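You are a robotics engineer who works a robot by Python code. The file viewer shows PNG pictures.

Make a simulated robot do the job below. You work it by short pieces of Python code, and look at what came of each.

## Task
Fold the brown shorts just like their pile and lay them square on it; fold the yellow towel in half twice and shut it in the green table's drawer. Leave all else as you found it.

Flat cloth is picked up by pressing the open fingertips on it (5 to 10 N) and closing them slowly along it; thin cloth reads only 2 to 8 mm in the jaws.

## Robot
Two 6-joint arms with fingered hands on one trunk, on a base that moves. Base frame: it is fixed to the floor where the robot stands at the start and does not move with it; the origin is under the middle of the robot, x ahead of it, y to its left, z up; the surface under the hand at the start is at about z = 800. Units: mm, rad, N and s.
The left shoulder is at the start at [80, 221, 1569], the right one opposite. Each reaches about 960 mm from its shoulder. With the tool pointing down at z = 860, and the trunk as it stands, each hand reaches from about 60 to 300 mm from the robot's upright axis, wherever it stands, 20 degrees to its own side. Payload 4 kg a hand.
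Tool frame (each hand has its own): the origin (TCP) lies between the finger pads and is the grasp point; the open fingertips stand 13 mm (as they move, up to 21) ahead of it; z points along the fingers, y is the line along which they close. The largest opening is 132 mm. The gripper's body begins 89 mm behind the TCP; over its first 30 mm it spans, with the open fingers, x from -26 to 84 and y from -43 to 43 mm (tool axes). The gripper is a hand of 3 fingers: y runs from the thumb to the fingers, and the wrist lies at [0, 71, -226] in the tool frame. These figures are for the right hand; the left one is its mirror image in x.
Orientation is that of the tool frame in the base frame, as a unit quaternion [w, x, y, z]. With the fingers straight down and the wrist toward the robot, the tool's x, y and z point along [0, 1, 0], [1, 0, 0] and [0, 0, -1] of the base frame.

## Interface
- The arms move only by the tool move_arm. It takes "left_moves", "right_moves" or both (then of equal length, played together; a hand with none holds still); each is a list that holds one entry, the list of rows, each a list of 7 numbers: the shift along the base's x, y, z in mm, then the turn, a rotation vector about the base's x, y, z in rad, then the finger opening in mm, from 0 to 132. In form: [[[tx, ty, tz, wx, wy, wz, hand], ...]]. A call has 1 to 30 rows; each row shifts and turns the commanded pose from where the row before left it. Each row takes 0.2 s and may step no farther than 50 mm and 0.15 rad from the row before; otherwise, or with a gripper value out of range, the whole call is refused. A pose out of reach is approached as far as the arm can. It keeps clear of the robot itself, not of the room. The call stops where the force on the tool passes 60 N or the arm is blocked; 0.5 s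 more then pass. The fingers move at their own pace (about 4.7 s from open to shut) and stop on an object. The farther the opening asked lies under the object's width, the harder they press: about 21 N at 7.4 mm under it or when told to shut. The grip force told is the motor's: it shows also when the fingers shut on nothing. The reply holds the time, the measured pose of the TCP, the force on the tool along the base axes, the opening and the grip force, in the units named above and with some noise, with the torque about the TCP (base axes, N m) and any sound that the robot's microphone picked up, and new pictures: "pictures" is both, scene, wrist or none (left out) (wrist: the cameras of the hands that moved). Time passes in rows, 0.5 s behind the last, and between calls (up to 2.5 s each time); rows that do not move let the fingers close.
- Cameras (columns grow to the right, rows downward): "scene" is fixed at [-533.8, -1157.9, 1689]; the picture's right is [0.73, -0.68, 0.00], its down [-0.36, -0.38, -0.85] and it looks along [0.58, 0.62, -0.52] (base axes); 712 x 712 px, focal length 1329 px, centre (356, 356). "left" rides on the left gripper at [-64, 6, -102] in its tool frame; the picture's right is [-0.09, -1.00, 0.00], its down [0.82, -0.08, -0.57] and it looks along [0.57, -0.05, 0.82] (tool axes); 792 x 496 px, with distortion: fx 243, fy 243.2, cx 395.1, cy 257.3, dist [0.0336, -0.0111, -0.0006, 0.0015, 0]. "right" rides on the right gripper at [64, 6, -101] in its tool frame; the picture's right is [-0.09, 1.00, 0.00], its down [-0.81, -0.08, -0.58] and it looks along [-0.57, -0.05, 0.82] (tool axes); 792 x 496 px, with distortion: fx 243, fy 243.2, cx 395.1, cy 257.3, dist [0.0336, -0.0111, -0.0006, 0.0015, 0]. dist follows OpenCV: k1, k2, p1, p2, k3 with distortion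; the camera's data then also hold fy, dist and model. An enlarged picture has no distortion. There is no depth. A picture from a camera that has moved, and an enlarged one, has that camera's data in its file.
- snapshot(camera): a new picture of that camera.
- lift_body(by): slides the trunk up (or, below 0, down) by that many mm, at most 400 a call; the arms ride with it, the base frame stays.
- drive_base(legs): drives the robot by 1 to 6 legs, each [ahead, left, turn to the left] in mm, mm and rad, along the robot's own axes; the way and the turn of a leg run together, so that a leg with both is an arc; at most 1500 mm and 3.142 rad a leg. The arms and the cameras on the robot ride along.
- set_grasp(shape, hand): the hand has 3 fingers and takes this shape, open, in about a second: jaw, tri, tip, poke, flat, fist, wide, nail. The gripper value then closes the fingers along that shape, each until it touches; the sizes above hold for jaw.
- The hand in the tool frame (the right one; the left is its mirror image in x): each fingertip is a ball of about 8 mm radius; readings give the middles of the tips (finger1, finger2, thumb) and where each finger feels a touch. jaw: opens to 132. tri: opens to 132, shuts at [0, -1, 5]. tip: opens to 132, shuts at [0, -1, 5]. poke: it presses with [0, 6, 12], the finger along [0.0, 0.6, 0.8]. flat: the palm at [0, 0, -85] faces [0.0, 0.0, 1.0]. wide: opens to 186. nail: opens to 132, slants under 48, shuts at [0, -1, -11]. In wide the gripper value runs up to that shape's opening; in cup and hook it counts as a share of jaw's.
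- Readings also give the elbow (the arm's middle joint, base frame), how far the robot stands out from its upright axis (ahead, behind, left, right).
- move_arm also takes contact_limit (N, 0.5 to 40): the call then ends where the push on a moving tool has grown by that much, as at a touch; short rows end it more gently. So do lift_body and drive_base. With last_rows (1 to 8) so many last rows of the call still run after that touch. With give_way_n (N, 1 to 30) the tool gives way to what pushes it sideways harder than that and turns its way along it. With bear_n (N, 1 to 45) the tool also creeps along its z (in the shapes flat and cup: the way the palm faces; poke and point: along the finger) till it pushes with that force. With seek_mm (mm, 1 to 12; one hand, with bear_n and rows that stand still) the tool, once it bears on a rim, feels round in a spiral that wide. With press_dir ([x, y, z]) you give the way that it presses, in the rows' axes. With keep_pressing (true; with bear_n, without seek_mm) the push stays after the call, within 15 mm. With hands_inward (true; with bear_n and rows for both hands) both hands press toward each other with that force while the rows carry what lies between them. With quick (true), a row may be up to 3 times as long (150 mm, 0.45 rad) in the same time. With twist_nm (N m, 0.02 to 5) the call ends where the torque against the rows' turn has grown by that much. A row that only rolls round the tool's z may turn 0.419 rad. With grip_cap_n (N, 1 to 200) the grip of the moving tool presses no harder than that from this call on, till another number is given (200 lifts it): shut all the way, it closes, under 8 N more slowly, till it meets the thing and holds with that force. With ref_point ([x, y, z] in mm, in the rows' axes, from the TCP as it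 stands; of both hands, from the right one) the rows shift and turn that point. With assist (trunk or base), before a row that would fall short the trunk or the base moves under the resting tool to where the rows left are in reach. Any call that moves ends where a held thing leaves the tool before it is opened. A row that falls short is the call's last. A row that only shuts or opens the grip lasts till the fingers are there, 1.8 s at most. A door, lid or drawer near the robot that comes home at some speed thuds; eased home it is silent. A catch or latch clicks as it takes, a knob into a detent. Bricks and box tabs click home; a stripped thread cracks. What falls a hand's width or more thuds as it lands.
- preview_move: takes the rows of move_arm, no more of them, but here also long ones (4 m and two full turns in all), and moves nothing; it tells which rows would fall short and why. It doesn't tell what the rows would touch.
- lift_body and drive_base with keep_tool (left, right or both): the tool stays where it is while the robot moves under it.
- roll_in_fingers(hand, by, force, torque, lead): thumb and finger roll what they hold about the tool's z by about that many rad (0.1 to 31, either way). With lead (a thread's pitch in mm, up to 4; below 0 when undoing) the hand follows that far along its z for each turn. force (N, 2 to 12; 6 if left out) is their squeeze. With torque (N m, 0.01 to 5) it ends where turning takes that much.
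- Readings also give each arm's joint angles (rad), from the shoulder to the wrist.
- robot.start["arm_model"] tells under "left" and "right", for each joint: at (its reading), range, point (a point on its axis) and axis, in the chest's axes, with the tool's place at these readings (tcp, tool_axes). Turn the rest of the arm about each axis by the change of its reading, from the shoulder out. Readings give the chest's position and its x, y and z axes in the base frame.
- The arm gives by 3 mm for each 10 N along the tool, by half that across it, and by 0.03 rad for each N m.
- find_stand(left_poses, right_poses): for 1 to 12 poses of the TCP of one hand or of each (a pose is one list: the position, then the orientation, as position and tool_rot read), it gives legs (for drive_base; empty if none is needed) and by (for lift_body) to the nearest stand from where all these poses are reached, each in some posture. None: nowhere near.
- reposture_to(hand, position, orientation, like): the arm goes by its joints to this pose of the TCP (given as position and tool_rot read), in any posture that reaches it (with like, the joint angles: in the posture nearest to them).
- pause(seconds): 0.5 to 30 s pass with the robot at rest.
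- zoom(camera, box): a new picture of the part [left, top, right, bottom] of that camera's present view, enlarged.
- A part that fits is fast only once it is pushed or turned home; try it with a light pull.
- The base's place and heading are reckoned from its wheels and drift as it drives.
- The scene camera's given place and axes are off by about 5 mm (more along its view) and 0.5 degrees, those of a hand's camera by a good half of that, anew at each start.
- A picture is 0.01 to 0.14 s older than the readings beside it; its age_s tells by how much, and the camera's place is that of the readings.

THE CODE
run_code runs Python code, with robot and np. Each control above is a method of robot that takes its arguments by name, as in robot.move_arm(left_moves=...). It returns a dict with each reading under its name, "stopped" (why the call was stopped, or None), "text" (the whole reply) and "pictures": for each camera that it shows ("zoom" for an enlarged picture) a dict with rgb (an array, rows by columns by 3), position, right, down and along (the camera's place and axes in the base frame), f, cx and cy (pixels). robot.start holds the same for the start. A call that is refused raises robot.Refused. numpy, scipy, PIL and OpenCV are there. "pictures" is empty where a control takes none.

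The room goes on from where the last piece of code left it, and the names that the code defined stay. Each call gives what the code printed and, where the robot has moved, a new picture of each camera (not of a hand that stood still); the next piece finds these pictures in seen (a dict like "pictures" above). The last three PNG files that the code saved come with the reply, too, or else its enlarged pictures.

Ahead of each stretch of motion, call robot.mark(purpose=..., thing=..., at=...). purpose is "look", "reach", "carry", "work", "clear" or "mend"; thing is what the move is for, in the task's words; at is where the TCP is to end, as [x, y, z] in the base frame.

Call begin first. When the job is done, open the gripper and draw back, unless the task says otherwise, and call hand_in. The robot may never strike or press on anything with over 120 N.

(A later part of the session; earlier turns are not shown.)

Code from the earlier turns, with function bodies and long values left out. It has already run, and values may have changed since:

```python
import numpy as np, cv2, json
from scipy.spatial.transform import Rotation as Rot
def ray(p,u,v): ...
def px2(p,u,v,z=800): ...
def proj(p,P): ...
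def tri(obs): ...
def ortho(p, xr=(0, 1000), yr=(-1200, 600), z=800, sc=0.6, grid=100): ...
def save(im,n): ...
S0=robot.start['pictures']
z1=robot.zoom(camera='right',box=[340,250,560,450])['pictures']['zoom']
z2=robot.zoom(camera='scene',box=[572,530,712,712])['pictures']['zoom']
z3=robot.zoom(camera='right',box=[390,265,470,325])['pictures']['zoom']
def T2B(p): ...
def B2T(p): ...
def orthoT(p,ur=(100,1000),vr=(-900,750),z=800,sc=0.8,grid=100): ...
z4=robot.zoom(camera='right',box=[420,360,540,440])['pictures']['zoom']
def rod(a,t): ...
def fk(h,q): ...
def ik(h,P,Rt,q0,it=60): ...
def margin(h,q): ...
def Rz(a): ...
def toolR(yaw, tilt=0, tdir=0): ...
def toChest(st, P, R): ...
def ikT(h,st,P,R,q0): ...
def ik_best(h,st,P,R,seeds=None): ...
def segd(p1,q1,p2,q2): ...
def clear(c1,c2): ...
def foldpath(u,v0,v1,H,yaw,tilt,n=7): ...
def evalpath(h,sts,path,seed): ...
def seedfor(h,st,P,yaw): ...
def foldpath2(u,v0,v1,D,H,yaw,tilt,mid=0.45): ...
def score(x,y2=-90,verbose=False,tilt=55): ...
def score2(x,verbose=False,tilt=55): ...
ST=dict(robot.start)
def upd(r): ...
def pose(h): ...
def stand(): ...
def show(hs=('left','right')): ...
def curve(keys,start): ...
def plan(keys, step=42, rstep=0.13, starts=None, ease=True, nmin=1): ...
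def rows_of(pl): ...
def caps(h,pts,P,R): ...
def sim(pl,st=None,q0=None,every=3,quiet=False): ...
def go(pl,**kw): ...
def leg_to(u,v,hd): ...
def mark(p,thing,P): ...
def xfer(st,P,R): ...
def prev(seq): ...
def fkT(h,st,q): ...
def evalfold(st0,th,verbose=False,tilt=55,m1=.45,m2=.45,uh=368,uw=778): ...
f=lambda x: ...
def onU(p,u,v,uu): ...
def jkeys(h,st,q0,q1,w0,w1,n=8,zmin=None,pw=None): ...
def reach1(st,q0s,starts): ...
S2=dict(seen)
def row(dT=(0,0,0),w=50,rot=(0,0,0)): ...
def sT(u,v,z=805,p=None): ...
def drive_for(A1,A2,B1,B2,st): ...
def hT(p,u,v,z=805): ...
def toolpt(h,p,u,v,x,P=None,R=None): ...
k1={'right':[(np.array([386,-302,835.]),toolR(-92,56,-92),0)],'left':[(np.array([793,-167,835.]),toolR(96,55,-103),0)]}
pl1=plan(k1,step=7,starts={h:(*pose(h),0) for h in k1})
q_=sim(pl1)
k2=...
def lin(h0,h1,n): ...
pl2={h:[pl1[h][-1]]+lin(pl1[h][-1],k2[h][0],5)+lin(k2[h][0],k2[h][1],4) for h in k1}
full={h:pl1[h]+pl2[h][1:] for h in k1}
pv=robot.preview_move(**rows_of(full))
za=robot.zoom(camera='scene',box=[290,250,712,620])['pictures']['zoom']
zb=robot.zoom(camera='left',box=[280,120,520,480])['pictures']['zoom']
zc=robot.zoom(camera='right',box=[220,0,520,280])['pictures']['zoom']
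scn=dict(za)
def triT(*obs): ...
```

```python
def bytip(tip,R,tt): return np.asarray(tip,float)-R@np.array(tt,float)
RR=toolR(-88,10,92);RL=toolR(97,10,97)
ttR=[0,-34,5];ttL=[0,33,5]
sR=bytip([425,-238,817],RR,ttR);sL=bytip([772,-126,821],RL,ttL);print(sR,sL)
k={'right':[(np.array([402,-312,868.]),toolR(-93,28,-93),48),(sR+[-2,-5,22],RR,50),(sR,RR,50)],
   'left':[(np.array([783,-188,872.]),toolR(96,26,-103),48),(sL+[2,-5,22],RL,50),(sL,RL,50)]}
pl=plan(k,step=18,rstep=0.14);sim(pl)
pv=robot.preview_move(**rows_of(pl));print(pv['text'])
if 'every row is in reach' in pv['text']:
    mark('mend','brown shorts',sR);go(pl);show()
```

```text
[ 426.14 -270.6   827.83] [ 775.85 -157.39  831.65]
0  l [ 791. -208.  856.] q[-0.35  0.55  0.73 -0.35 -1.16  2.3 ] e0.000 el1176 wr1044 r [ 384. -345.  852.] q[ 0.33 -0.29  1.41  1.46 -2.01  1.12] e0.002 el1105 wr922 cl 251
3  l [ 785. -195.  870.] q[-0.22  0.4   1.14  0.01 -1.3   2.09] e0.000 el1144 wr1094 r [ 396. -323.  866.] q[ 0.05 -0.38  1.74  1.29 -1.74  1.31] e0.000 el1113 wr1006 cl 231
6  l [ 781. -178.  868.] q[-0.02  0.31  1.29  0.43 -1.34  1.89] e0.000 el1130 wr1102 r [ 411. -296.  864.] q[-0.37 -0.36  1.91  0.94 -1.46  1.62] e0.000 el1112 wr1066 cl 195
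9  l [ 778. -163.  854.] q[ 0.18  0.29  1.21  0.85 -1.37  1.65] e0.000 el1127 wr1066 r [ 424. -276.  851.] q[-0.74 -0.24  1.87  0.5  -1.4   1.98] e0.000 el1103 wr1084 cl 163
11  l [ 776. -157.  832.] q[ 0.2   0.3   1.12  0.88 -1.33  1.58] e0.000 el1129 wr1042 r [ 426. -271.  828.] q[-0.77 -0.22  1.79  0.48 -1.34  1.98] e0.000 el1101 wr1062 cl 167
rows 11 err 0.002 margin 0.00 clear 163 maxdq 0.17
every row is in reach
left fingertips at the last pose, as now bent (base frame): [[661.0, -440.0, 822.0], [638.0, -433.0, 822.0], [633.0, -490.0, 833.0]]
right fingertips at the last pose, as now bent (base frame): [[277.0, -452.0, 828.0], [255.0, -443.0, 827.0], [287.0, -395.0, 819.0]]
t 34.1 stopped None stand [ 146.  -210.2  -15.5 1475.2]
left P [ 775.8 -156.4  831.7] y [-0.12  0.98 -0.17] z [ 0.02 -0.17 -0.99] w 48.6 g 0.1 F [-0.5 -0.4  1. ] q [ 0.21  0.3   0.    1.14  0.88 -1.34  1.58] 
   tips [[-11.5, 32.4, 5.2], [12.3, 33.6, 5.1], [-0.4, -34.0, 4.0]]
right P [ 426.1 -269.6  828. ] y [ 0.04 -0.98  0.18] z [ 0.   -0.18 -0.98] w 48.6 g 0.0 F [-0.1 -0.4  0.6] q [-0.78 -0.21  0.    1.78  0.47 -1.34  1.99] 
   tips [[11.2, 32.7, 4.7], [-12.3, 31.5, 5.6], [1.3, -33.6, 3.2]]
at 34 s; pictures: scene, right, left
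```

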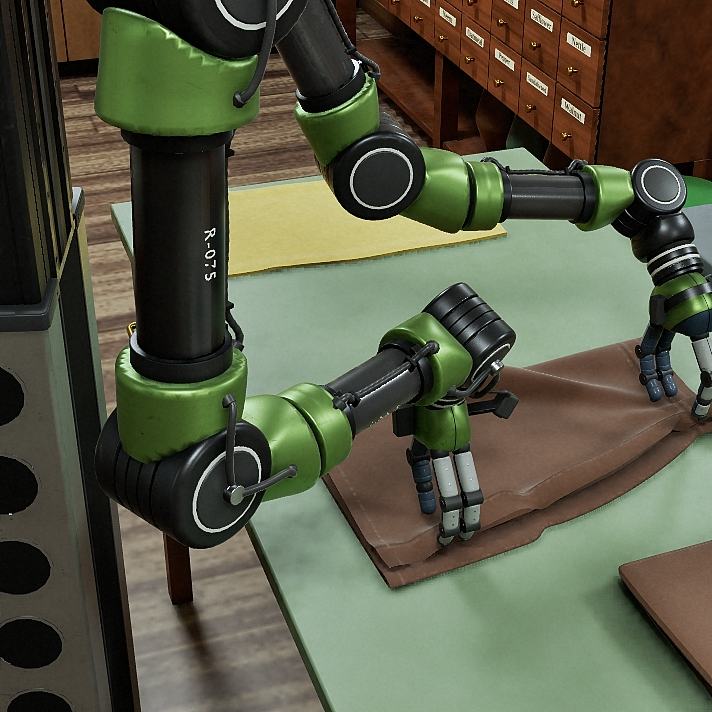

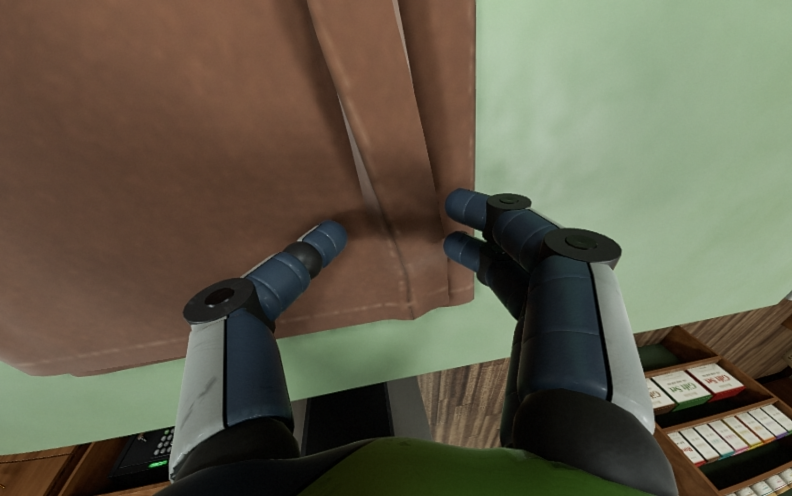

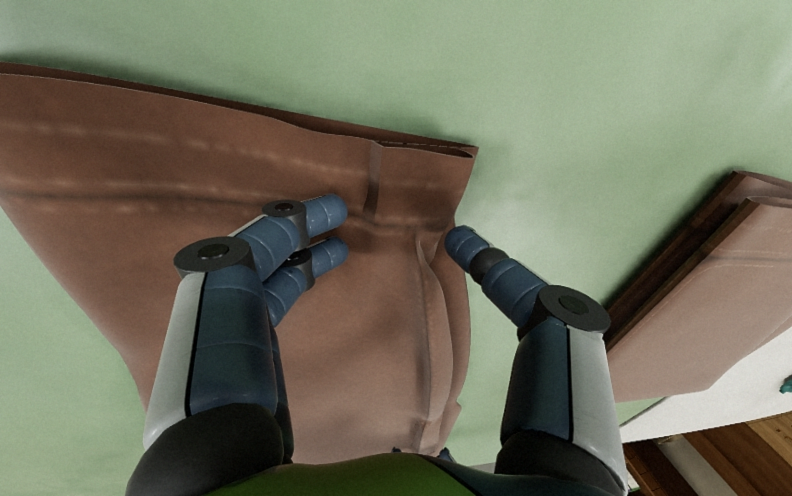

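```python
S7=dict(seen)
zb=robot.zoom(camera='left',box=[300,120,520,300])['pictures']['zoom']
zc=robot.zoom(camera='right',box=[290,150,520,340])['pictures']['zoom']
zd=robot.zoom(camera='scene',box=[350,470,500,600])['pictures']['zoom']
```

```text
at 34 s; pictures: 058_zoom.png, 059_zoom.png, 060_zoom.png
```

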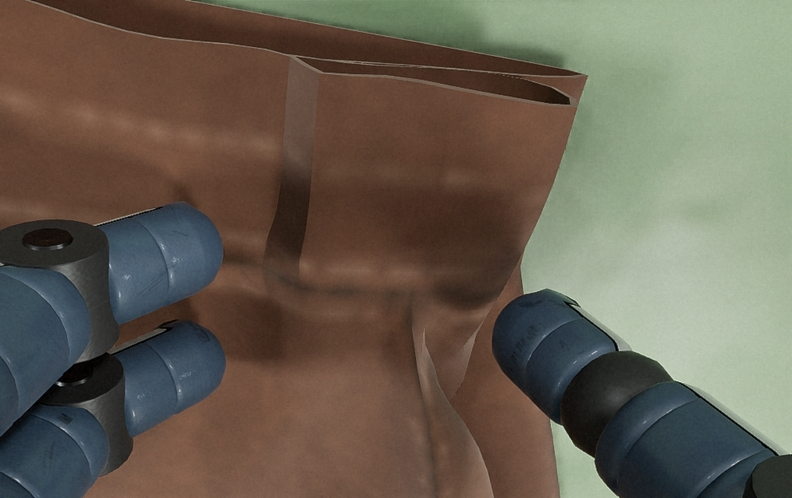

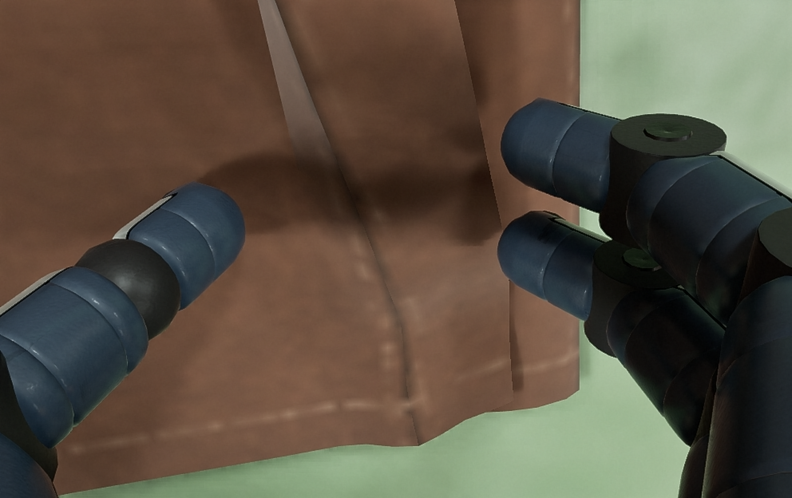

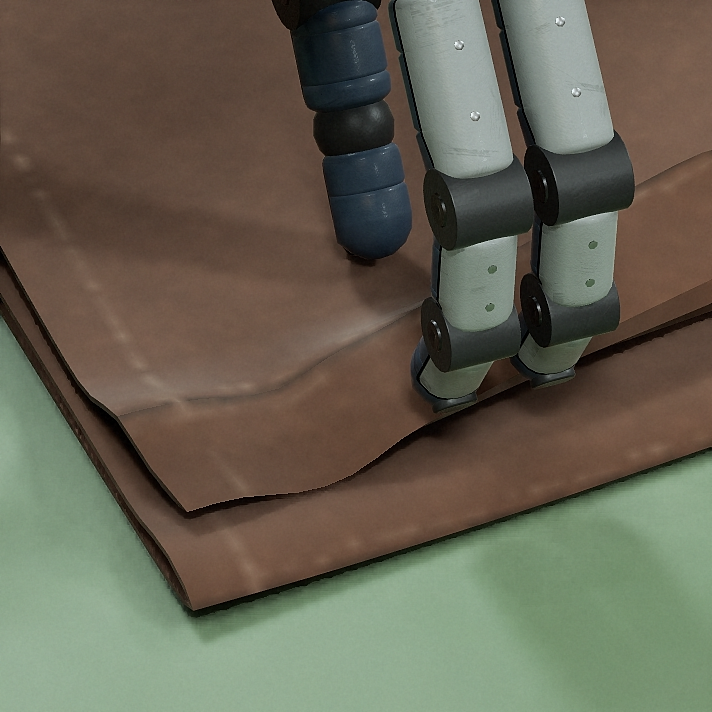

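```python
RL2=toolR(108,10,108)
k={'right':[(bytip([425,-255,815],RR,ttR),RR,50),(bytip([426,-285,815],RR,ttR),RR,50),(bytip([427,-312,816],RR,ttR),RR,50)],
   'left':[(bytip([735,-140,829],RL,ttL),RL,50),(bytip([675,-160,827],RL2,ttL),RL2,50),(bytip([652,-170,818],RL2,ttL),RL2,50)]}
pl=plan(k,step=12);sim(pl,quiet=True)
mark('mend','brown shorts',k['right'][-1][0]);go(pl);show()
```

```text
rows 12 err 0.000 margin 0.56 clear 147 maxdq 0.06
t 37.0 stopped None stand [ 146.1 -210.2  -15.5 1475.2]
left P [ 661.9 -201.4  829.4] y [-0.3   0.94 -0.17] z [ 0.05 -0.17 -0.98] w 48.6 g 0.0 F [-0.5 -0.   0.6] q [ 0.05 -0.06  0.    1.57  0.82 -1.13  1.88] 
   tips [[-11.5, 32.4, 5.2], [12.3, 33.6, 5.1], [-0.4, -34.0, 4.0]]
right P [ 427.3 -344.5  827.2] y [ 0.04 -0.98  0.17] z [ 0.   -0.17 -0.98] w 49.3 g 0.0 F [-0.   1.1  1.3] q [-0.54 -0.28  0.    1.84  0.51 -1.45  1.76] 
   tips [[11.2, 32.7, 4.7], [-12.3, 31.5, 5.6], [1.3, -33.6, 3.2]]
at 37 s; pictures: scene, right, left
```

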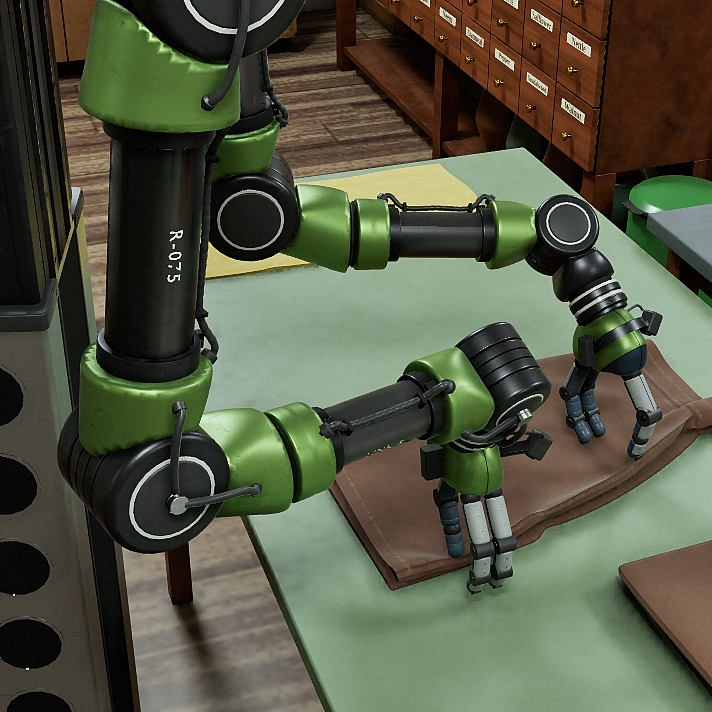

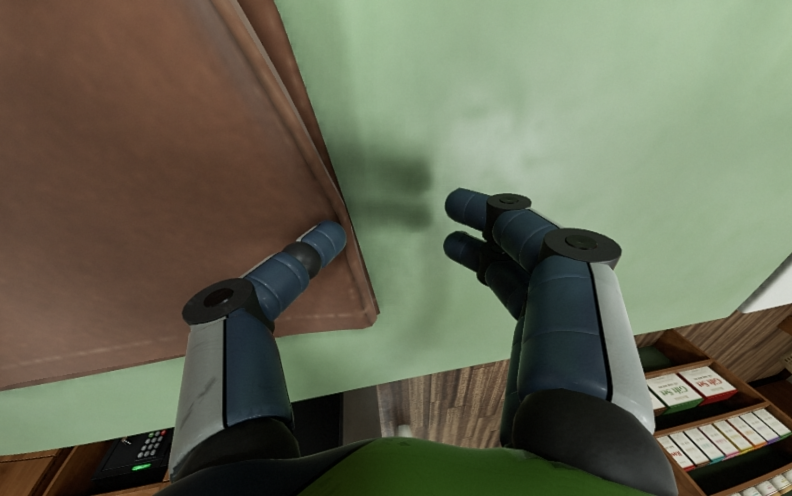

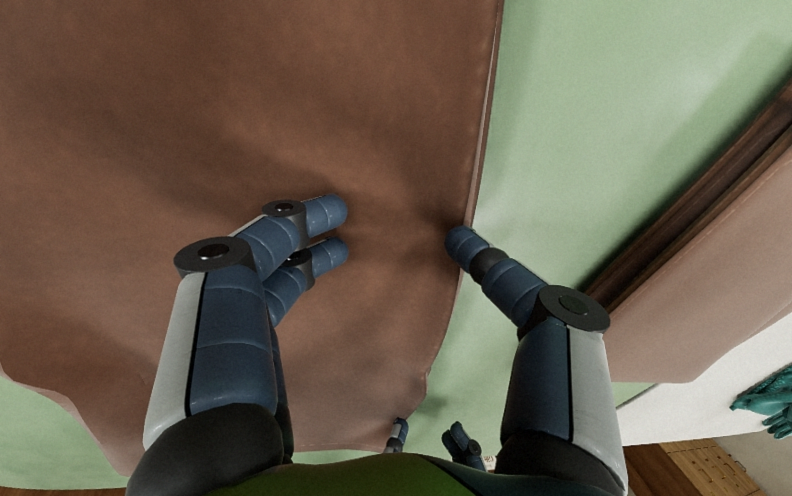

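```python
S8=dict(seen)
za=robot.zoom(camera='scene',box=[310,300,712,620])['pictures']['zoom']
save(za['rgb'],'a.png')
save(orthoT(S8['left'],ur=(250,900),vr=(-750,100),z=808,sc=1.2,grid=50),'o_left.png')
save(orthoT(S8['right'],ur=(220,550),vr=(-750,100),z=808,sc=1.2,grid=50),'o_right.png')
```

```text
at 37 s; pictures: a.png, o_left.png, o_right.png
```

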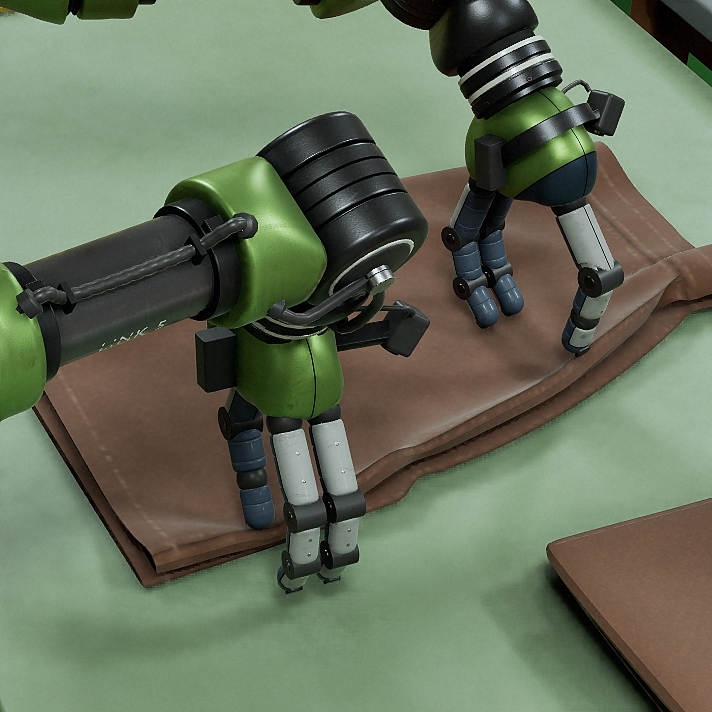

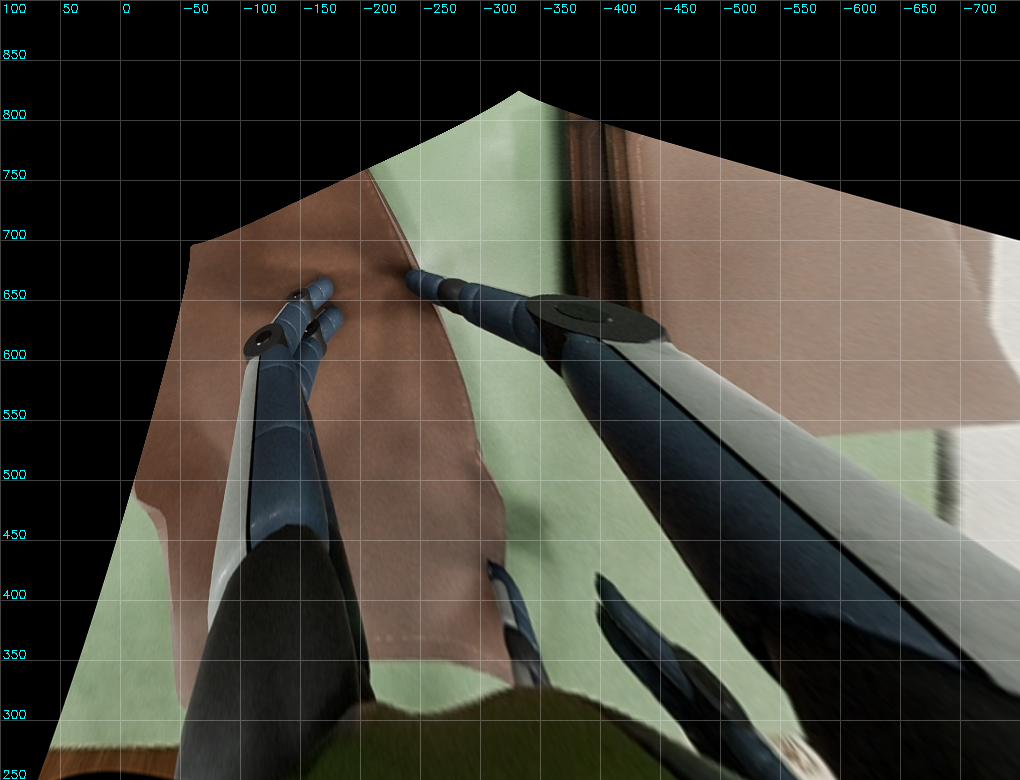

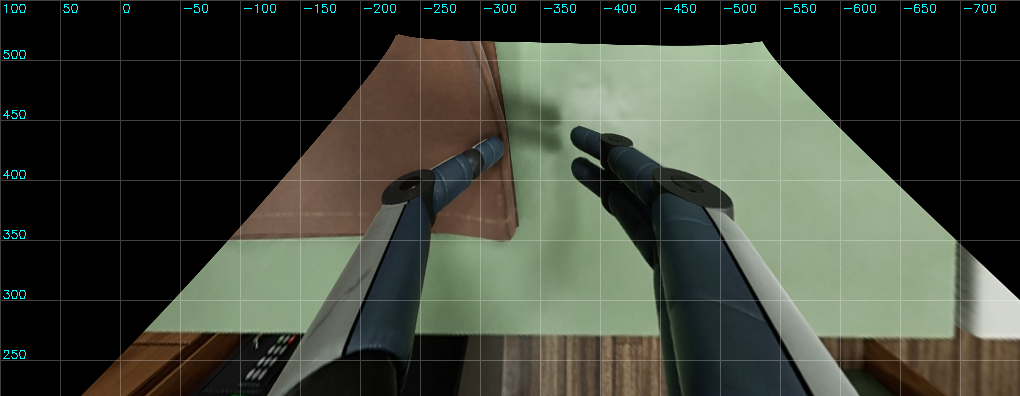

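```python
def crop(p,box,s=4):
    im=p['rgb'][box[1]:box[3],box[0]:box[2]];return cv2.resize(im,None,fx=s,fy=s,interpolation=cv2.INTER_CUBIC)
save(crop(S7['left'],(592,150,792,420),3),'a.png')
save(crop(S2['left'],(700,230,792,350),6),'b.png')
zp=robot.zoom(camera='left',box=[560,60,792,420])['pictures']['zoom'];save(zp['rgb'],'c.png')
```

```text
at 37 s; pictures: a.png, b.png, c.png
```

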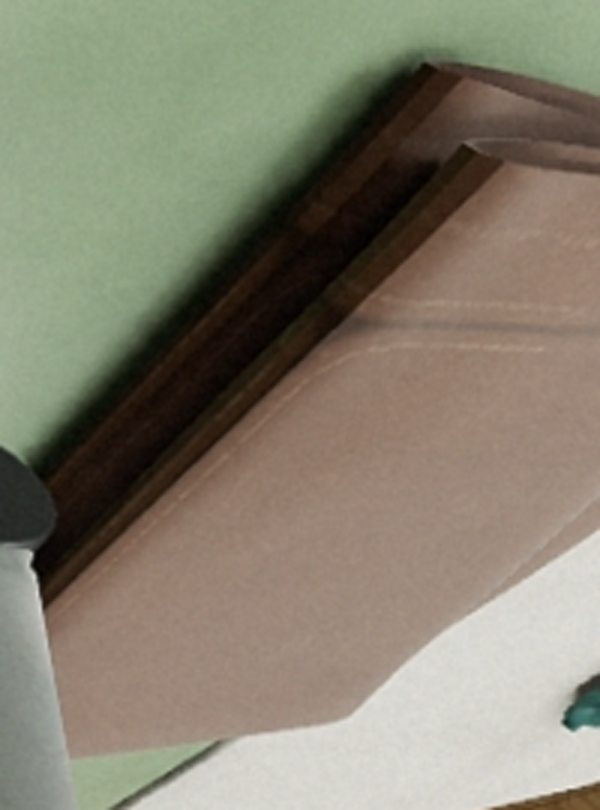

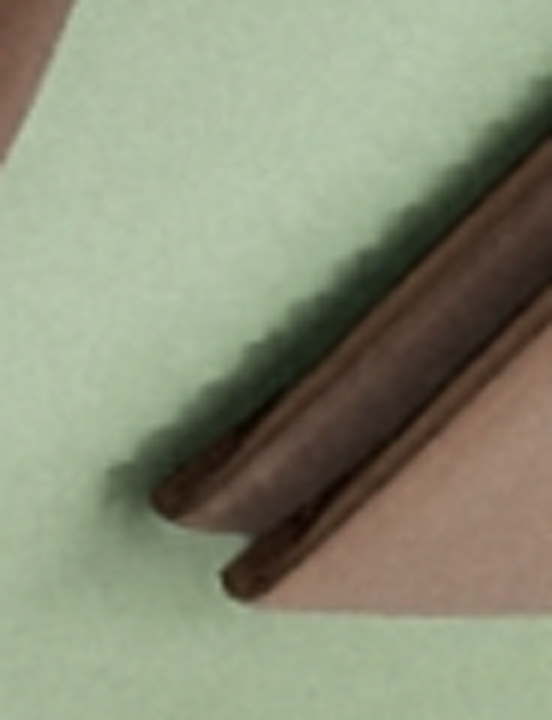

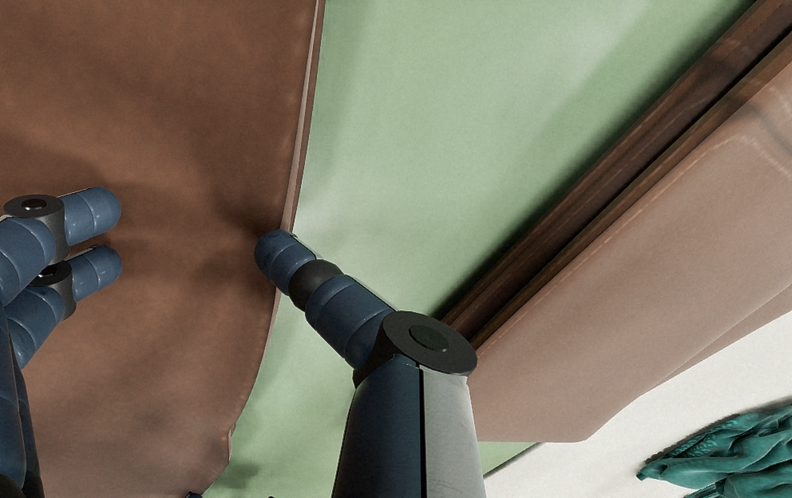

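```python
z2c=dict(z2);z2c['position']=np.array(z2['position'])+T2B([10,10,0])
print('near-left top',triT((z3,203,268),(S2['left'],737.7,327),(z2c,349,148)))
print('near-left lower',triT((z3,320,132),(S2['left'],725.7,313)))
print('near-right top',triT((z1,165,417),(S7['left'],708,388.7),(zp,585,440)))
for z in (832,836,840,844):
    print(z,'far-left',hT(S7['left'],758.7,203.3,z).round(),hT(S7['left'],748.7,197.7,z-5).round(),'waistband seam at left',hT(S7['left'],592+350/3,150+322/3,z).round(),hT(zp,735,100,z).round(),'hem corner',hT(z4,292,437,z-10).round(),'waist notch',hT(z4,545,318,z).round(),
      'near edge',hT(z1,262,170,z).round(),hT(z1,180,375,z).round(),'left edge',hT(z1,330,143,z).round(),hT(z1,610,190,z).round())
print('lower far-left',hT(S7['left'],592+425/3,150+63/3,812).round())
save(orthoT(S0['right'],ur=(500,900),vr=(-800,-300),z=838,sc=1.6,grid=50),'a.png')
save(orthoT(S7['left'],ur=(500,900),vr=(-800,-300),z=838,sc=1.6,grid=50),'b.png')
```

```text
near-left top (array([ 566.6, -398.5,  824.2]), array([4.5, 2.8, 2.7]))
near-left lower (array([ 577.5, -391.3,  803. ]), array([2.5, 2.5]))
near-right top (array([ 579.7, -672.3,  825.7]), array([2.5, 1.5, 1.2]))
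832 far-left [ 828. -363.] [ 829. -362.] waistband seam at left [ 790. -370.] [ 781. -362.] hem corner [ 766. -664.] waist notch [ 775. -560.] near edge [ 558. -420.] [ 570. -596.] left edge [ 578. -397.] [ 699. -385.]
836 far-left [ 828. -353.] [ 829. -353.] waistband seam at left [ 792. -360.] [ 779. -354.] hem corner [ 760. -655.] waist notch [ 769. -552.] near edge [ 557. -415.] [ 568. -588.] left edge [ 576. -393.] [ 694. -381.]
840 far-left [ 829. -344.] [ 830. -344.] waistband seam at left [ 794. -350.] [ 776. -345.] hem corner [ 754. -645.] waist notch [ 762. -545.] near edge [ 555. -411.] [ 567. -579.] left edge [ 574. -389.] [ 689. -378.]
844 far-left [ 829. -334.] [ 830. -334.] waistband seam at left [ 796. -340.] [ 773. -337.] hem corner [ 748. -636.] waist notch [ 755. -537.] near edge [ 554. -407.] [ 565. -570.] left edge [ 572. -385.] [ 685. -374.]
lower far-left [ 840. -361.]
at 37 s; pictures: a.png, b.png
```

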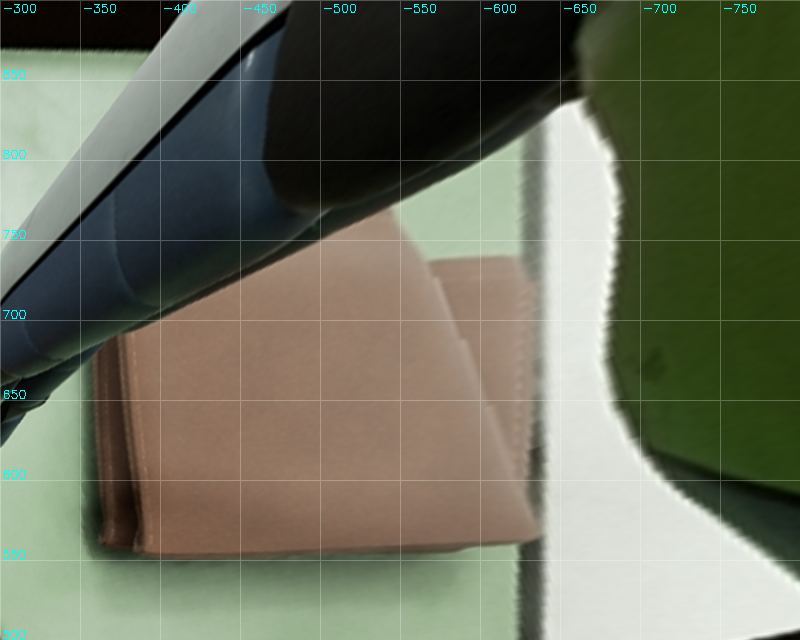

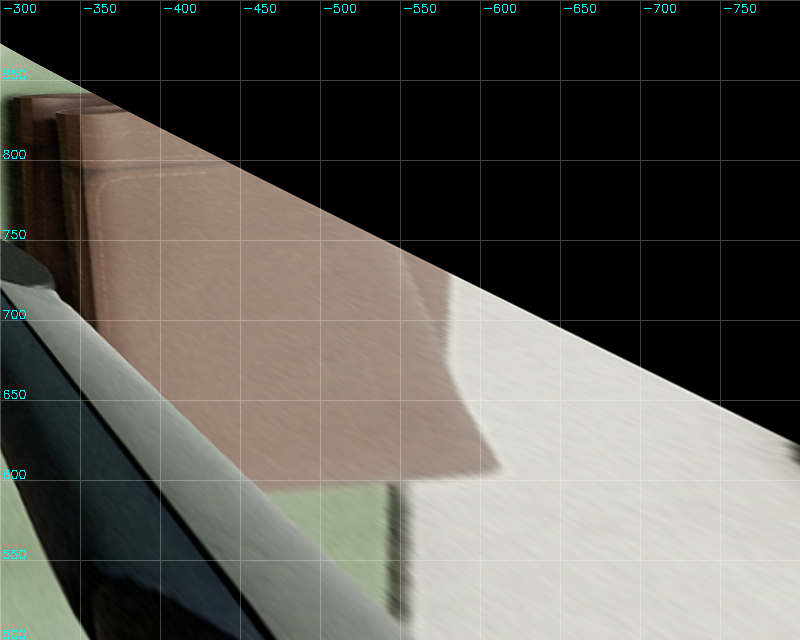

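```python
def toolR2(yaw,roll,pitch):
    # roll: wrist leaned towards the fingers' side (+y); pitch: wrist leaned towards the robot (about the closing line)
    R=toolR(yaw,roll,yaw);ax=np.array([np.cos(np.radians(3+90)),np.sin(np.radians(3+90)),0])
    return rod(ax,-np.radians(pitch))@R
print(toolR2(93,0,45)[:,2])
def carrykeys(pl0,pr0):
    seq=[(0,0,60,5),(40,-10,180,30),(130,-100,285,52),(260,-340,285,55),(275,-383,270,55),(185,-383,225,55),(95,-383,135,52),(30,-383,65,48),(6,-383,42,45)]
    return {'left':[(pl0+[a,b,c],toolR2(93,0,p),0) for a,b,c,p in seq],'right':[(pr0+[a,b,c],toolR2(-87,0,p),0) for a,b,c,p in seq]}
pl0=np.array([578,-60,815.]);pr0=np.array([590,-236,815.])
k={'right':[(np.array([500,-320,860.]),toolR(-87,3,92),50),(np.array([592,-258,865.]),toolR2(-87,5,0),50),(pr0,toolR2(-87,8,0),50)],'left':[(np.array([630,-140,872.]),toolR(100,4,100),50),(np.array([578,-38,875.]),toolR2(93,5,0),50),(pl0,toolR2(93,8,0),50)]}
p_=plan(k,step=30);qg=sim(p_)
for st in (stand(),(*stand()[:3],1580)):
    print(st);sim(plan(carrykeys(pl0,pr0),starts={h:p_[h][-1] for h in p_}),st=st,q0=qg)
```

```text
[ 0.71  0.04 -0.71]
0  l [ 662. -201.  829.] q[ 0.04 -0.06  1.57  0.81 -1.12  1.89] e0.000 el1099 wr1039 r [ 427. -344.  827.] q[-0.52 -0.29  1.84  0.52 -1.45  1.75] e0.000 el1105 wr1062 cl 147
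3  l [ 637. -154.  869.] q[ 0.13 -0.11  1.76  0.74 -1.39  1.87] e0.000 el1098 wr1087 r [ 485. -327.  857.] q[-0.46 -0.14  1.79  0.62 -1.55  1.73] e0.000 el1099 wr1087 cl 124
6  l [601. -83. 874.] q[ 0.34 -0.2   1.86  0.77 -1.6   1.67] e0.000 el1100 wr1094 r [ 553. -291.  863.] q[-0.47  0.05  1.59  0.71 -1.53  1.73] e0.000 el1103 wr1088 cl 123
9  l [578. -42. 851.] q[ 0.51 -0.22  1.8   0.81 -1.72  1.45] e0.000 el1101 wr1067 r [ 592. -242.  845.] q[-0.51  0.18  1.35  0.81 -1.41  1.67] e0.000 el1113 wr1061 cl 127
11  l [578. -60. 815.] q[ 0.47 -0.21  1.68  0.82 -1.61  1.4 ] e0.000 el1101 wr1029 r [ 590. -236.  815.] q[-0.51  0.19  1.23  0.85 -1.33  1.59] e0.000 el1115 wr1029 cl 108
rows 11 err 0.000 margin 0.24 clear 108 maxdq 0.11
(np.float64(146.14069707978118), np.float64(-210.182484182283), np.float64(-15.463270982079127), 1475.2)
0  l [578. -60. 815.] q[ 0.47 -0.21  1.68  0.82 -1.61  1.4 ] e0.000 el1101 wr1029 r [ 590. -236.  815.] q[-0.51  0.19  1.23  0.85 -1.33  1.59] e0.000 el1115 wr1029 cl 108
3  l [582. -61. 902.] q[ 0.37 -0.35  2.07  0.7  -1.56  1.5 ] e0.000 el1110 wr1123 r [ 594. -237.  902.] q[-0.6   0.07  1.66  0.63 -1.37  1.76] e0.000 el1104 wr1123 cl 76
6  l [ 626.  -74. 1012.] q[ 0.3  -0.42  2.34  0.7  -1.39  1.44] e0.000 el1117 wr1201 r [ 638. -250. 1012.] q[-0.58  0.01  1.96  0.56 -1.3   1.66] e0.000 el1101 wr1201 cl 76
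9  l [ 689. -137. 1094.] q[ 0.03 -0.3   2.39  0.51 -1.19  1.59] e0.000 el1105 wr1245 r [ 701. -313. 1094.] q[-0.41  0.06  2.04  0.67 -1.29  1.43] e0.000 el1104 wr1245 cl 76
12  l [ 756. -237. 1100.] q[-0.23 -0.06  2.15  0.26 -1.03  1.76] e0.000 el1099 wr1236 r [ 768. -413. 1100.] q[-0.15  0.19  1.85  0.86 -1.34  1.16] e0.000 el1114 wr1236 cl 76
15  l [ 813. -346. 1100.] q[-0.39  0.2   1.83  0.1  -0.93  1.91] e0.000 el1115 wr1232 r [ 825. -522. 1100.] q[ 0.05  0.38  1.57  0.99 -1.42  0.95] e0.000 el1142 wr1232 cl 76
18  l [ 844. -443. 1078.] q[-0.51  0.4   1.45 -0.04 -0.75  2.04] e0.000 el1146 wr1207 r [ 856. -619. 1078.] q[ 0.2   0.55  1.22  1.07 -1.44  0.72] e0.000 el1176 wr1207 cl 76
21  l [ 737. -443. 1019.] q[-0.67  0.2   1.59 -0.26 -0.7   2.29] e0.000 el1115 wr1151 r [ 749. -619. 1019.] q[ 0.29  0.27  1.49  1.09 -1.52  0.67] e0.000 el1125 wr1151 cl 76
24  l [ 654. -443.  930.] q[-0.82  0.08  1.5  -0.5  -0.6   2.64] e0.000 el1105 wr1072 r [ 666. -619.  930.] q[ 0.39  0.1   1.48  1.07 -1.55  0.5 ] e0.000 el1106 wr1072 cl 76
27  l [ 584. -443.  857.] q[-0.94  0.05  1.38 -0.64 -0.56  2.93] e0.000 el1103 wr1017 r [ 596. -619.  857.] q[ 0.48  0.01  1.42  0.99 -1.58  0.4 ] e0.000 el1101 wr1017 cl 76
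rows 27 err 0.000 margin 0.07 clear 76 maxdq 0.18
(np.float64(146.14069707978118), np.float64(-210.182484182283), np.float64(-15.463270982079127), 1580)
0  l [578. -60. 815.] q[ 0.47 -0.11  1.25  0.84 -1.4   1.16] e0.000 el1203 wr1029 r [ 590. -236.  815.] q[-0.51  0.39  0.6   0.99 -1.07  1.22] e0.000 el1248 wr1029 cl 108
3  l [582. -61. 902.] q[ 0.37 -0.32  1.74  0.73 -1.33  1.3 ] e0.000 el1212 wr1123 r [ 594. -237.  902.] q[-0.6   0.1   1.32  0.69 -1.12  1.56] e0.000 el1211 wr1123 cl 76
6  l [ 626.  -74. 1012.] q[ 0.3  -0.44  2.05  0.76 -1.16  1.22] e0.000 el1225 wr1201 r [ 638. -250. 1012.] q[-0.59 -0.03  1.7   0.64 -1.04  1.47] e0.000 el1205 wr1201 cl 76
9  l [ 689. -137. 1094.] q[ 0.03 -0.38  2.14  0.61 -0.9   1.38] e0.000 el1217 wr1245 r [ 701. -313. 1094.] q[-0.41 -0.01  1.81  0.75 -1.06  1.21] e0.000 el1205 wr1245 cl 76
12  l [ 756. -237. 1100.] q[-0.23 -0.14  1.91  0.34 -0.73  1.64] e0.000 el1203 wr1236 r [ 768. -413. 1100.] q[-0.15  0.13  1.62  0.94 -1.15  0.91] e0.000 el1214 wr1236 cl 76
15  l [ 813. -346. 1100.] q[-0.39  0.14  1.59  0.13 -0.63  1.86] e0.000 el1215 wr1232 r [ 825. -522. 1100.] q[ 0.05  0.34  1.31  1.05 -1.26  0.7 ] e0.000 el1240 wr1232 cl 76
18  l [ 844. -443. 1078.] q[-0.51  0.4   1.16 -0.07 -0.45  2.07] e0.000 el1249 wr1207 r [ 856. -619. 1078.] q[ 0.2   0.57  0.87  1.13 -1.29  0.42] e0.000 el1287 wr1207 cl 76
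21  l [ 737. -443. 1019.] q[-0.67  0.21  1.26 -0.43 -0.41  2.49] e0.000 el1222 wr1151 r [ 749. -619. 1019.] q[ 0.29  0.29  1.15  1.12 -1.38  0.38] e0.000 el1233 wr1151 cl 76
24  l [ 654. -443.  930.] q[-0.82  0.17  1.08 -0.96 -0.34  3.  ] e0.140 el1217 wr1072 r [ 666. -619.  930.] q[ 0.39  0.18  1.05  1.1  -1.39  0.2 ] e0.000 el1219 wr1072 cl 76
27  l [ 584. -443.  857.] q[-0.99  0.23  0.82 -1.32 -0.37  3.  ] e0.720 el1223 wr1020 r [ 596. -619.  857.] q[ 0.48  0.15  0.91  1.02 -1.38  0.09] e0.000 el1216 wr1017 cl 76
rows 27 err 0.720 margin 0.00 clear 76 maxdq 0.30
at 37 s; pictures: none, as the robot has not moved
```

```python
k={'right':[(np.array([436,-343,850.]),toolR(-88,8,92),50),(np.array([510,-305,866.]),toolR(-87,1,92),52),(np.array([590,-260,858.]),toolR2(-87,5,0),54)],
   'left':[(np.array([657,-192,855.]),toolR(106,8,106),50),(np.array([622,-120,876.]),toolR(100,6,100),52),(np.array([578,-42,872.]),toolR2(93,5,0),54)]}
pl=plan(k,step=32);sim(pl,quiet=True)
pv=robot.preview_move(**rows_of(pl));print(pv['text'])
if 'every row is in reach' in pv['text']:
    mark('reach','brown shorts',k['right'][-1][0]);go(pl);show()
```

```text
rows 8 err 0.000 margin 0.26 clear 121 maxdq 0.11
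every row is in reach
left fingertips at the last pose, as now bent (base frame): [[532.0, -250.0, 864.0], [510.0, -241.0, 864.0], [497.0, -307.0, 871.0]]
right fingertips at the last pose, as now bent (base frame): [[431.0, -514.0, 850.0], [408.0, -505.0, 849.0], [443.0, -448.0, 856.0]]
t 39.2 stopped None stand [ 146.  -210.2  -15.5 1475.2]
left P [577.2 -41.8 871.8] y [-0.06  0.99 -0.09] z [ 0.01 -0.09 -1.  ] w 53.6 g 0.0 F [ 0.1 -0.2  0.2] q [ 0.51 -0.23  0.    1.88  0.79 -1.75  1.5 ] 
   tips [[-11.1, 35.4, 4.9], [12.1, 35.4, 5.2], [-0.3, -35.9, 4.1]]
right P [ 590.1 -260.6  857.3] y [ 0.05 -0.99 -0.09] z [-0.    0.09 -1.  ] w 53.4 g 0.1 F [ 0.4 -0.6  0.6] q [-0.49  0.16  0.    1.42  0.78 -1.46  1.7 ] 
   tips [[11.7, 34.7, 4.6], [-11.7, 34.9, 4.7], [0.1, -35.9, 3.2]]
at 39 s; pictures: scene, right, left
```

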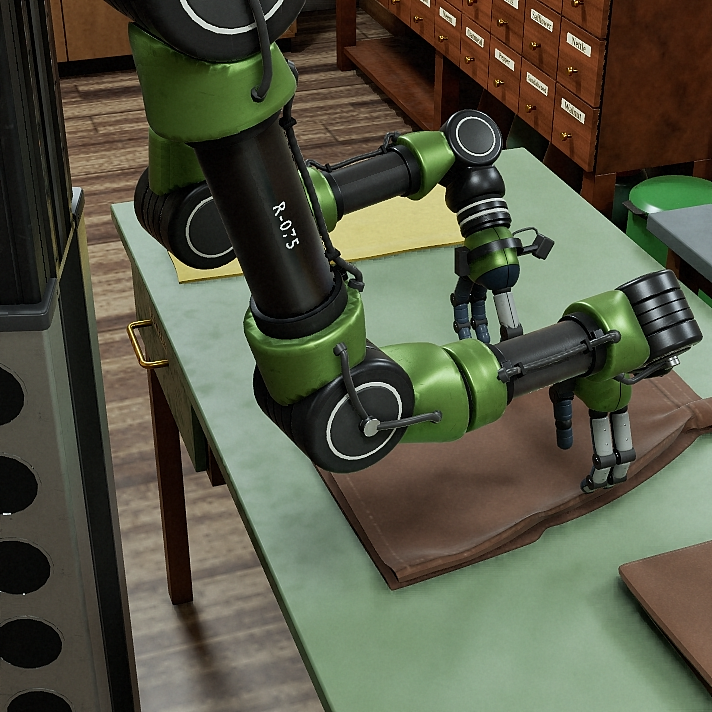

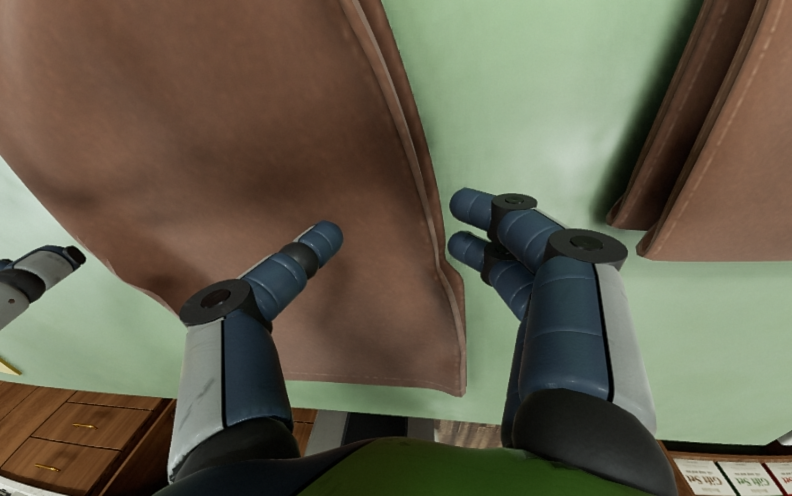

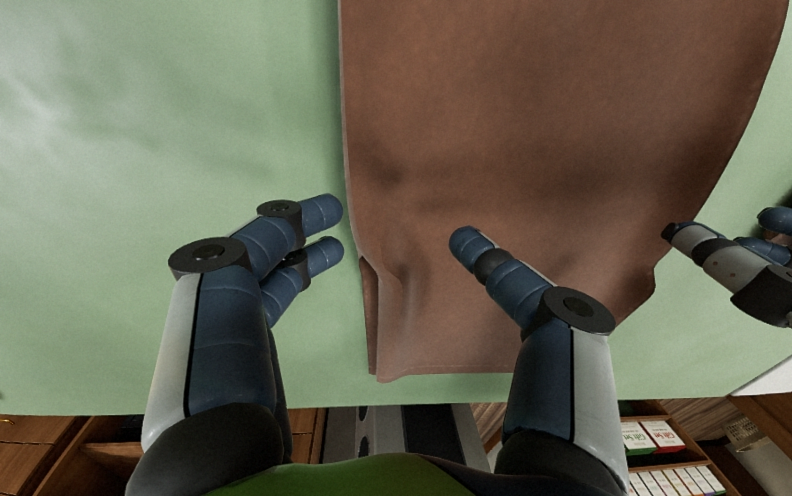

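```python
S9=dict(seen)
save(orthoT(S9['left'],ur=(300,700),vr=(-450,100),z=810,sc=1.8,grid=50),'a.png')
save(orthoT(S9['right'],ur=(300,700),vr=(-700,0),z=806,sc=1.6,grid=50),'b.png')
print('pile near-left top',triT((z3,203,268),(S2['left'],737.7,327),(z2c,349,148),(S9['right'],638,252)))
print([hT(S9['right'],*p,826).round() for p in [(638,252),(650,259),(790,262),(760,10)]])
print('fold edge',[hT(S9['left'],*p,810).round() for p in [(338,10),(342,120),(346,190),(357,250)]])
print('outer edge lower',[hT(S9['right'],*p,804).round() for p in [(382,10),(415,100),(436,180),(446,256)]],'upper',[hT(S9['right'],*p,814).round() for p in [(360,10),(402,100),(428,180),(437,256)]])
zb=robot.zoom(camera='left',box=[300,150,500,400])['pictures']['zoom'];save(zb['rgb'],'c.png')
```

```text
pile near-left top (array([ 566.6, -398.8,  824.3]), array([4.6, 2.8, 2.7, 0.6]))
[array([ 568., -398.]), array([ 563., -407.]), array([ 562., -480.]), array([ 671., -390.])]
fold edge [array([664.,  -7.]), array([620., -10.]), array([579., -13.]), array([532., -23.])]
outer edge lower [array([ 681., -253.]), array([ 647., -268.]), array([ 605., -281.]), array([ 547., -292.])] upper [array([ 680., -245.]), array([ 648., -262.]), array([ 608., -276.]), array([ 554., -284.])]
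at 39 s; pictures: a.png, b.png, c.png
```

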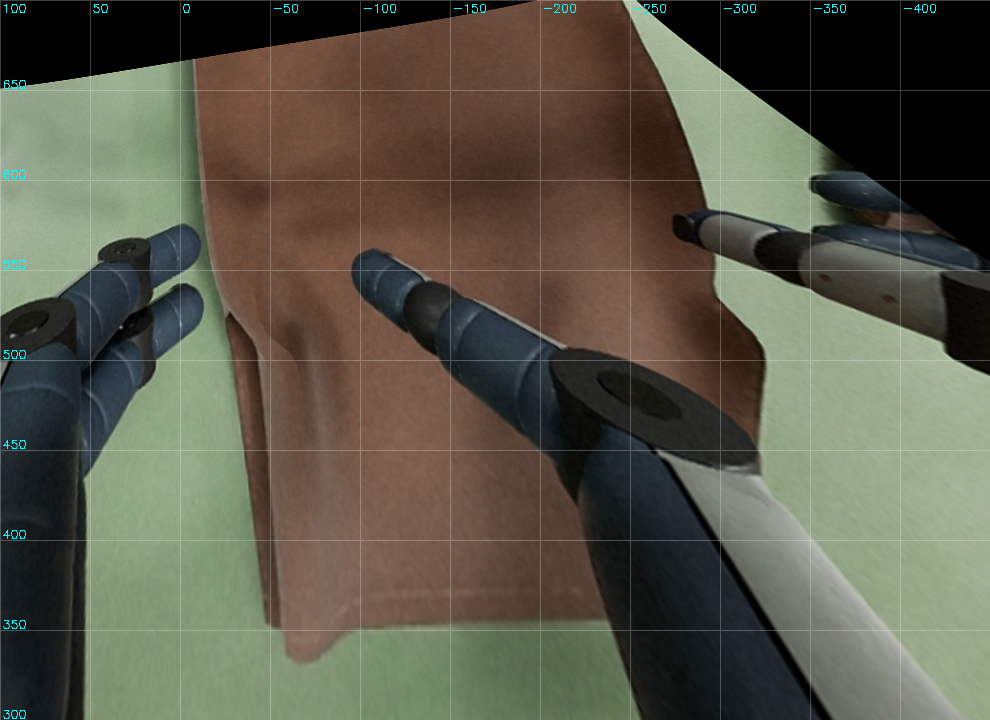

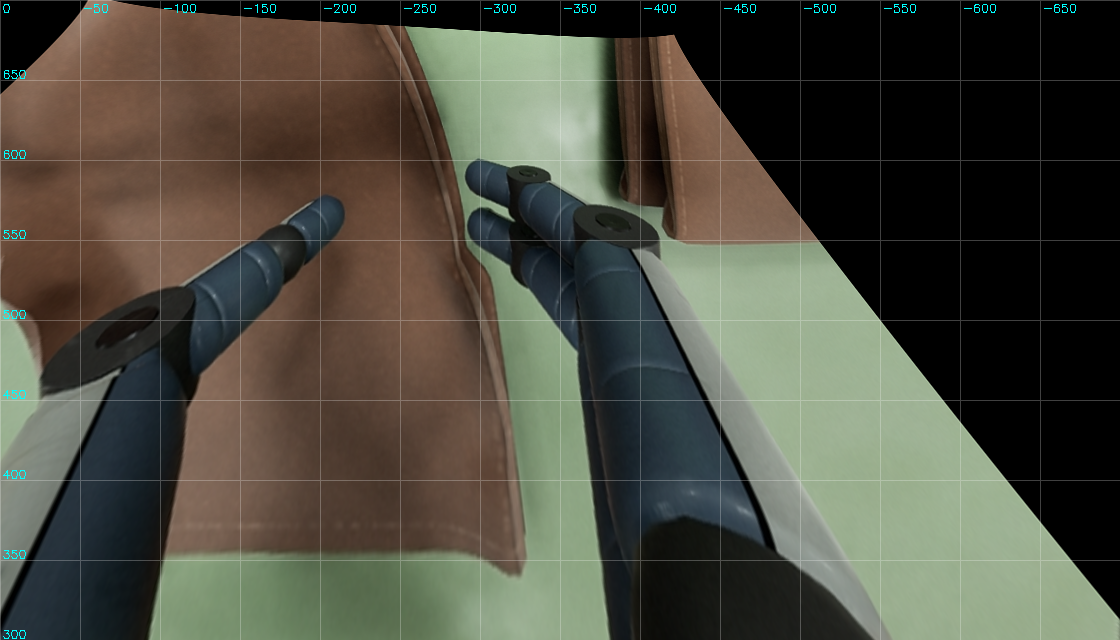

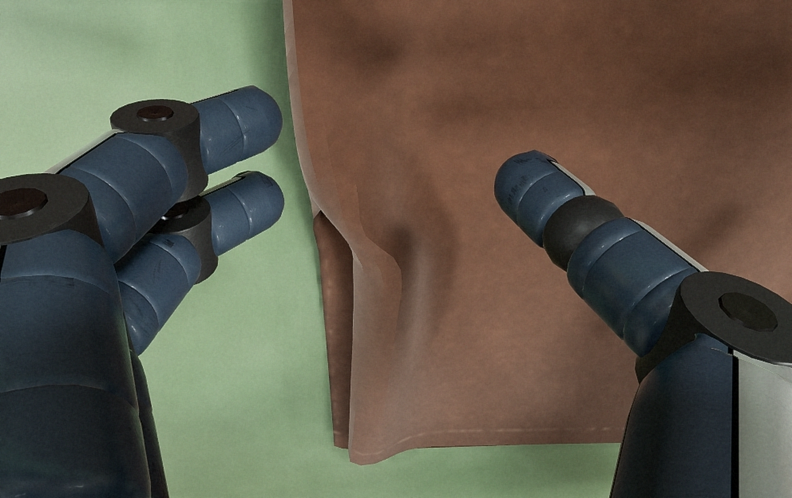

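```python
gL=np.array([579,-37,822.]);gR=np.array([589,-262,822.])
k={'right':[(gR,toolR2(-85,5,0),54)],'left':[(gL,toolR2(93,5,0),54)]}
mark('reach','brown shorts',gR-[0,0,6])
go(plan(k,step=16))
rw=[row((0,0,-3),54)]+[row(w=54)]*4
r=upd(robot.move_arm(left_moves=[rw],right_moves=[rw],bear_n=7));show()
for h in('left','right'):print(h,B2T(ST[h+'_ft_torque']))
```

```text
t 41.8 stopped None stand [ 146.  -210.2  -15.5 1475.4]
left P [579.8 -36.8 817. ] y [-0.05  1.   -0.08] z [ 0.01 -0.08 -1.  ] w 53.6 g 0.0 F [-1.  -0.2  8.1] q [ 0.52 -0.2   0.    1.69  0.76 -1.65  1.38] 
   tips [[-11.7, 33.5, 4.4], [12.1, 35.4, 5.2], [-0.3, -35.9, 4.1]]
right P [ 588.9 -262.   817.1] y [ 0.09 -0.99 -0.08] z [-0.01  0.08 -1.  ] w 53.4 g 0.2 F [-2.1 -0.7  7.3] q [-0.49  0.19  0.    1.26  0.79 -1.4   1.58] 
   tips [[11.7, 34.7, 4.6], [-11.7, 34.9, 4.7], [0.1, -35.9, 3.2]]
left [ 0.32 -0.08  0.06]
right [-0.22  0.02 -0.05]
at 42 s; pictures: scene, right, left
```

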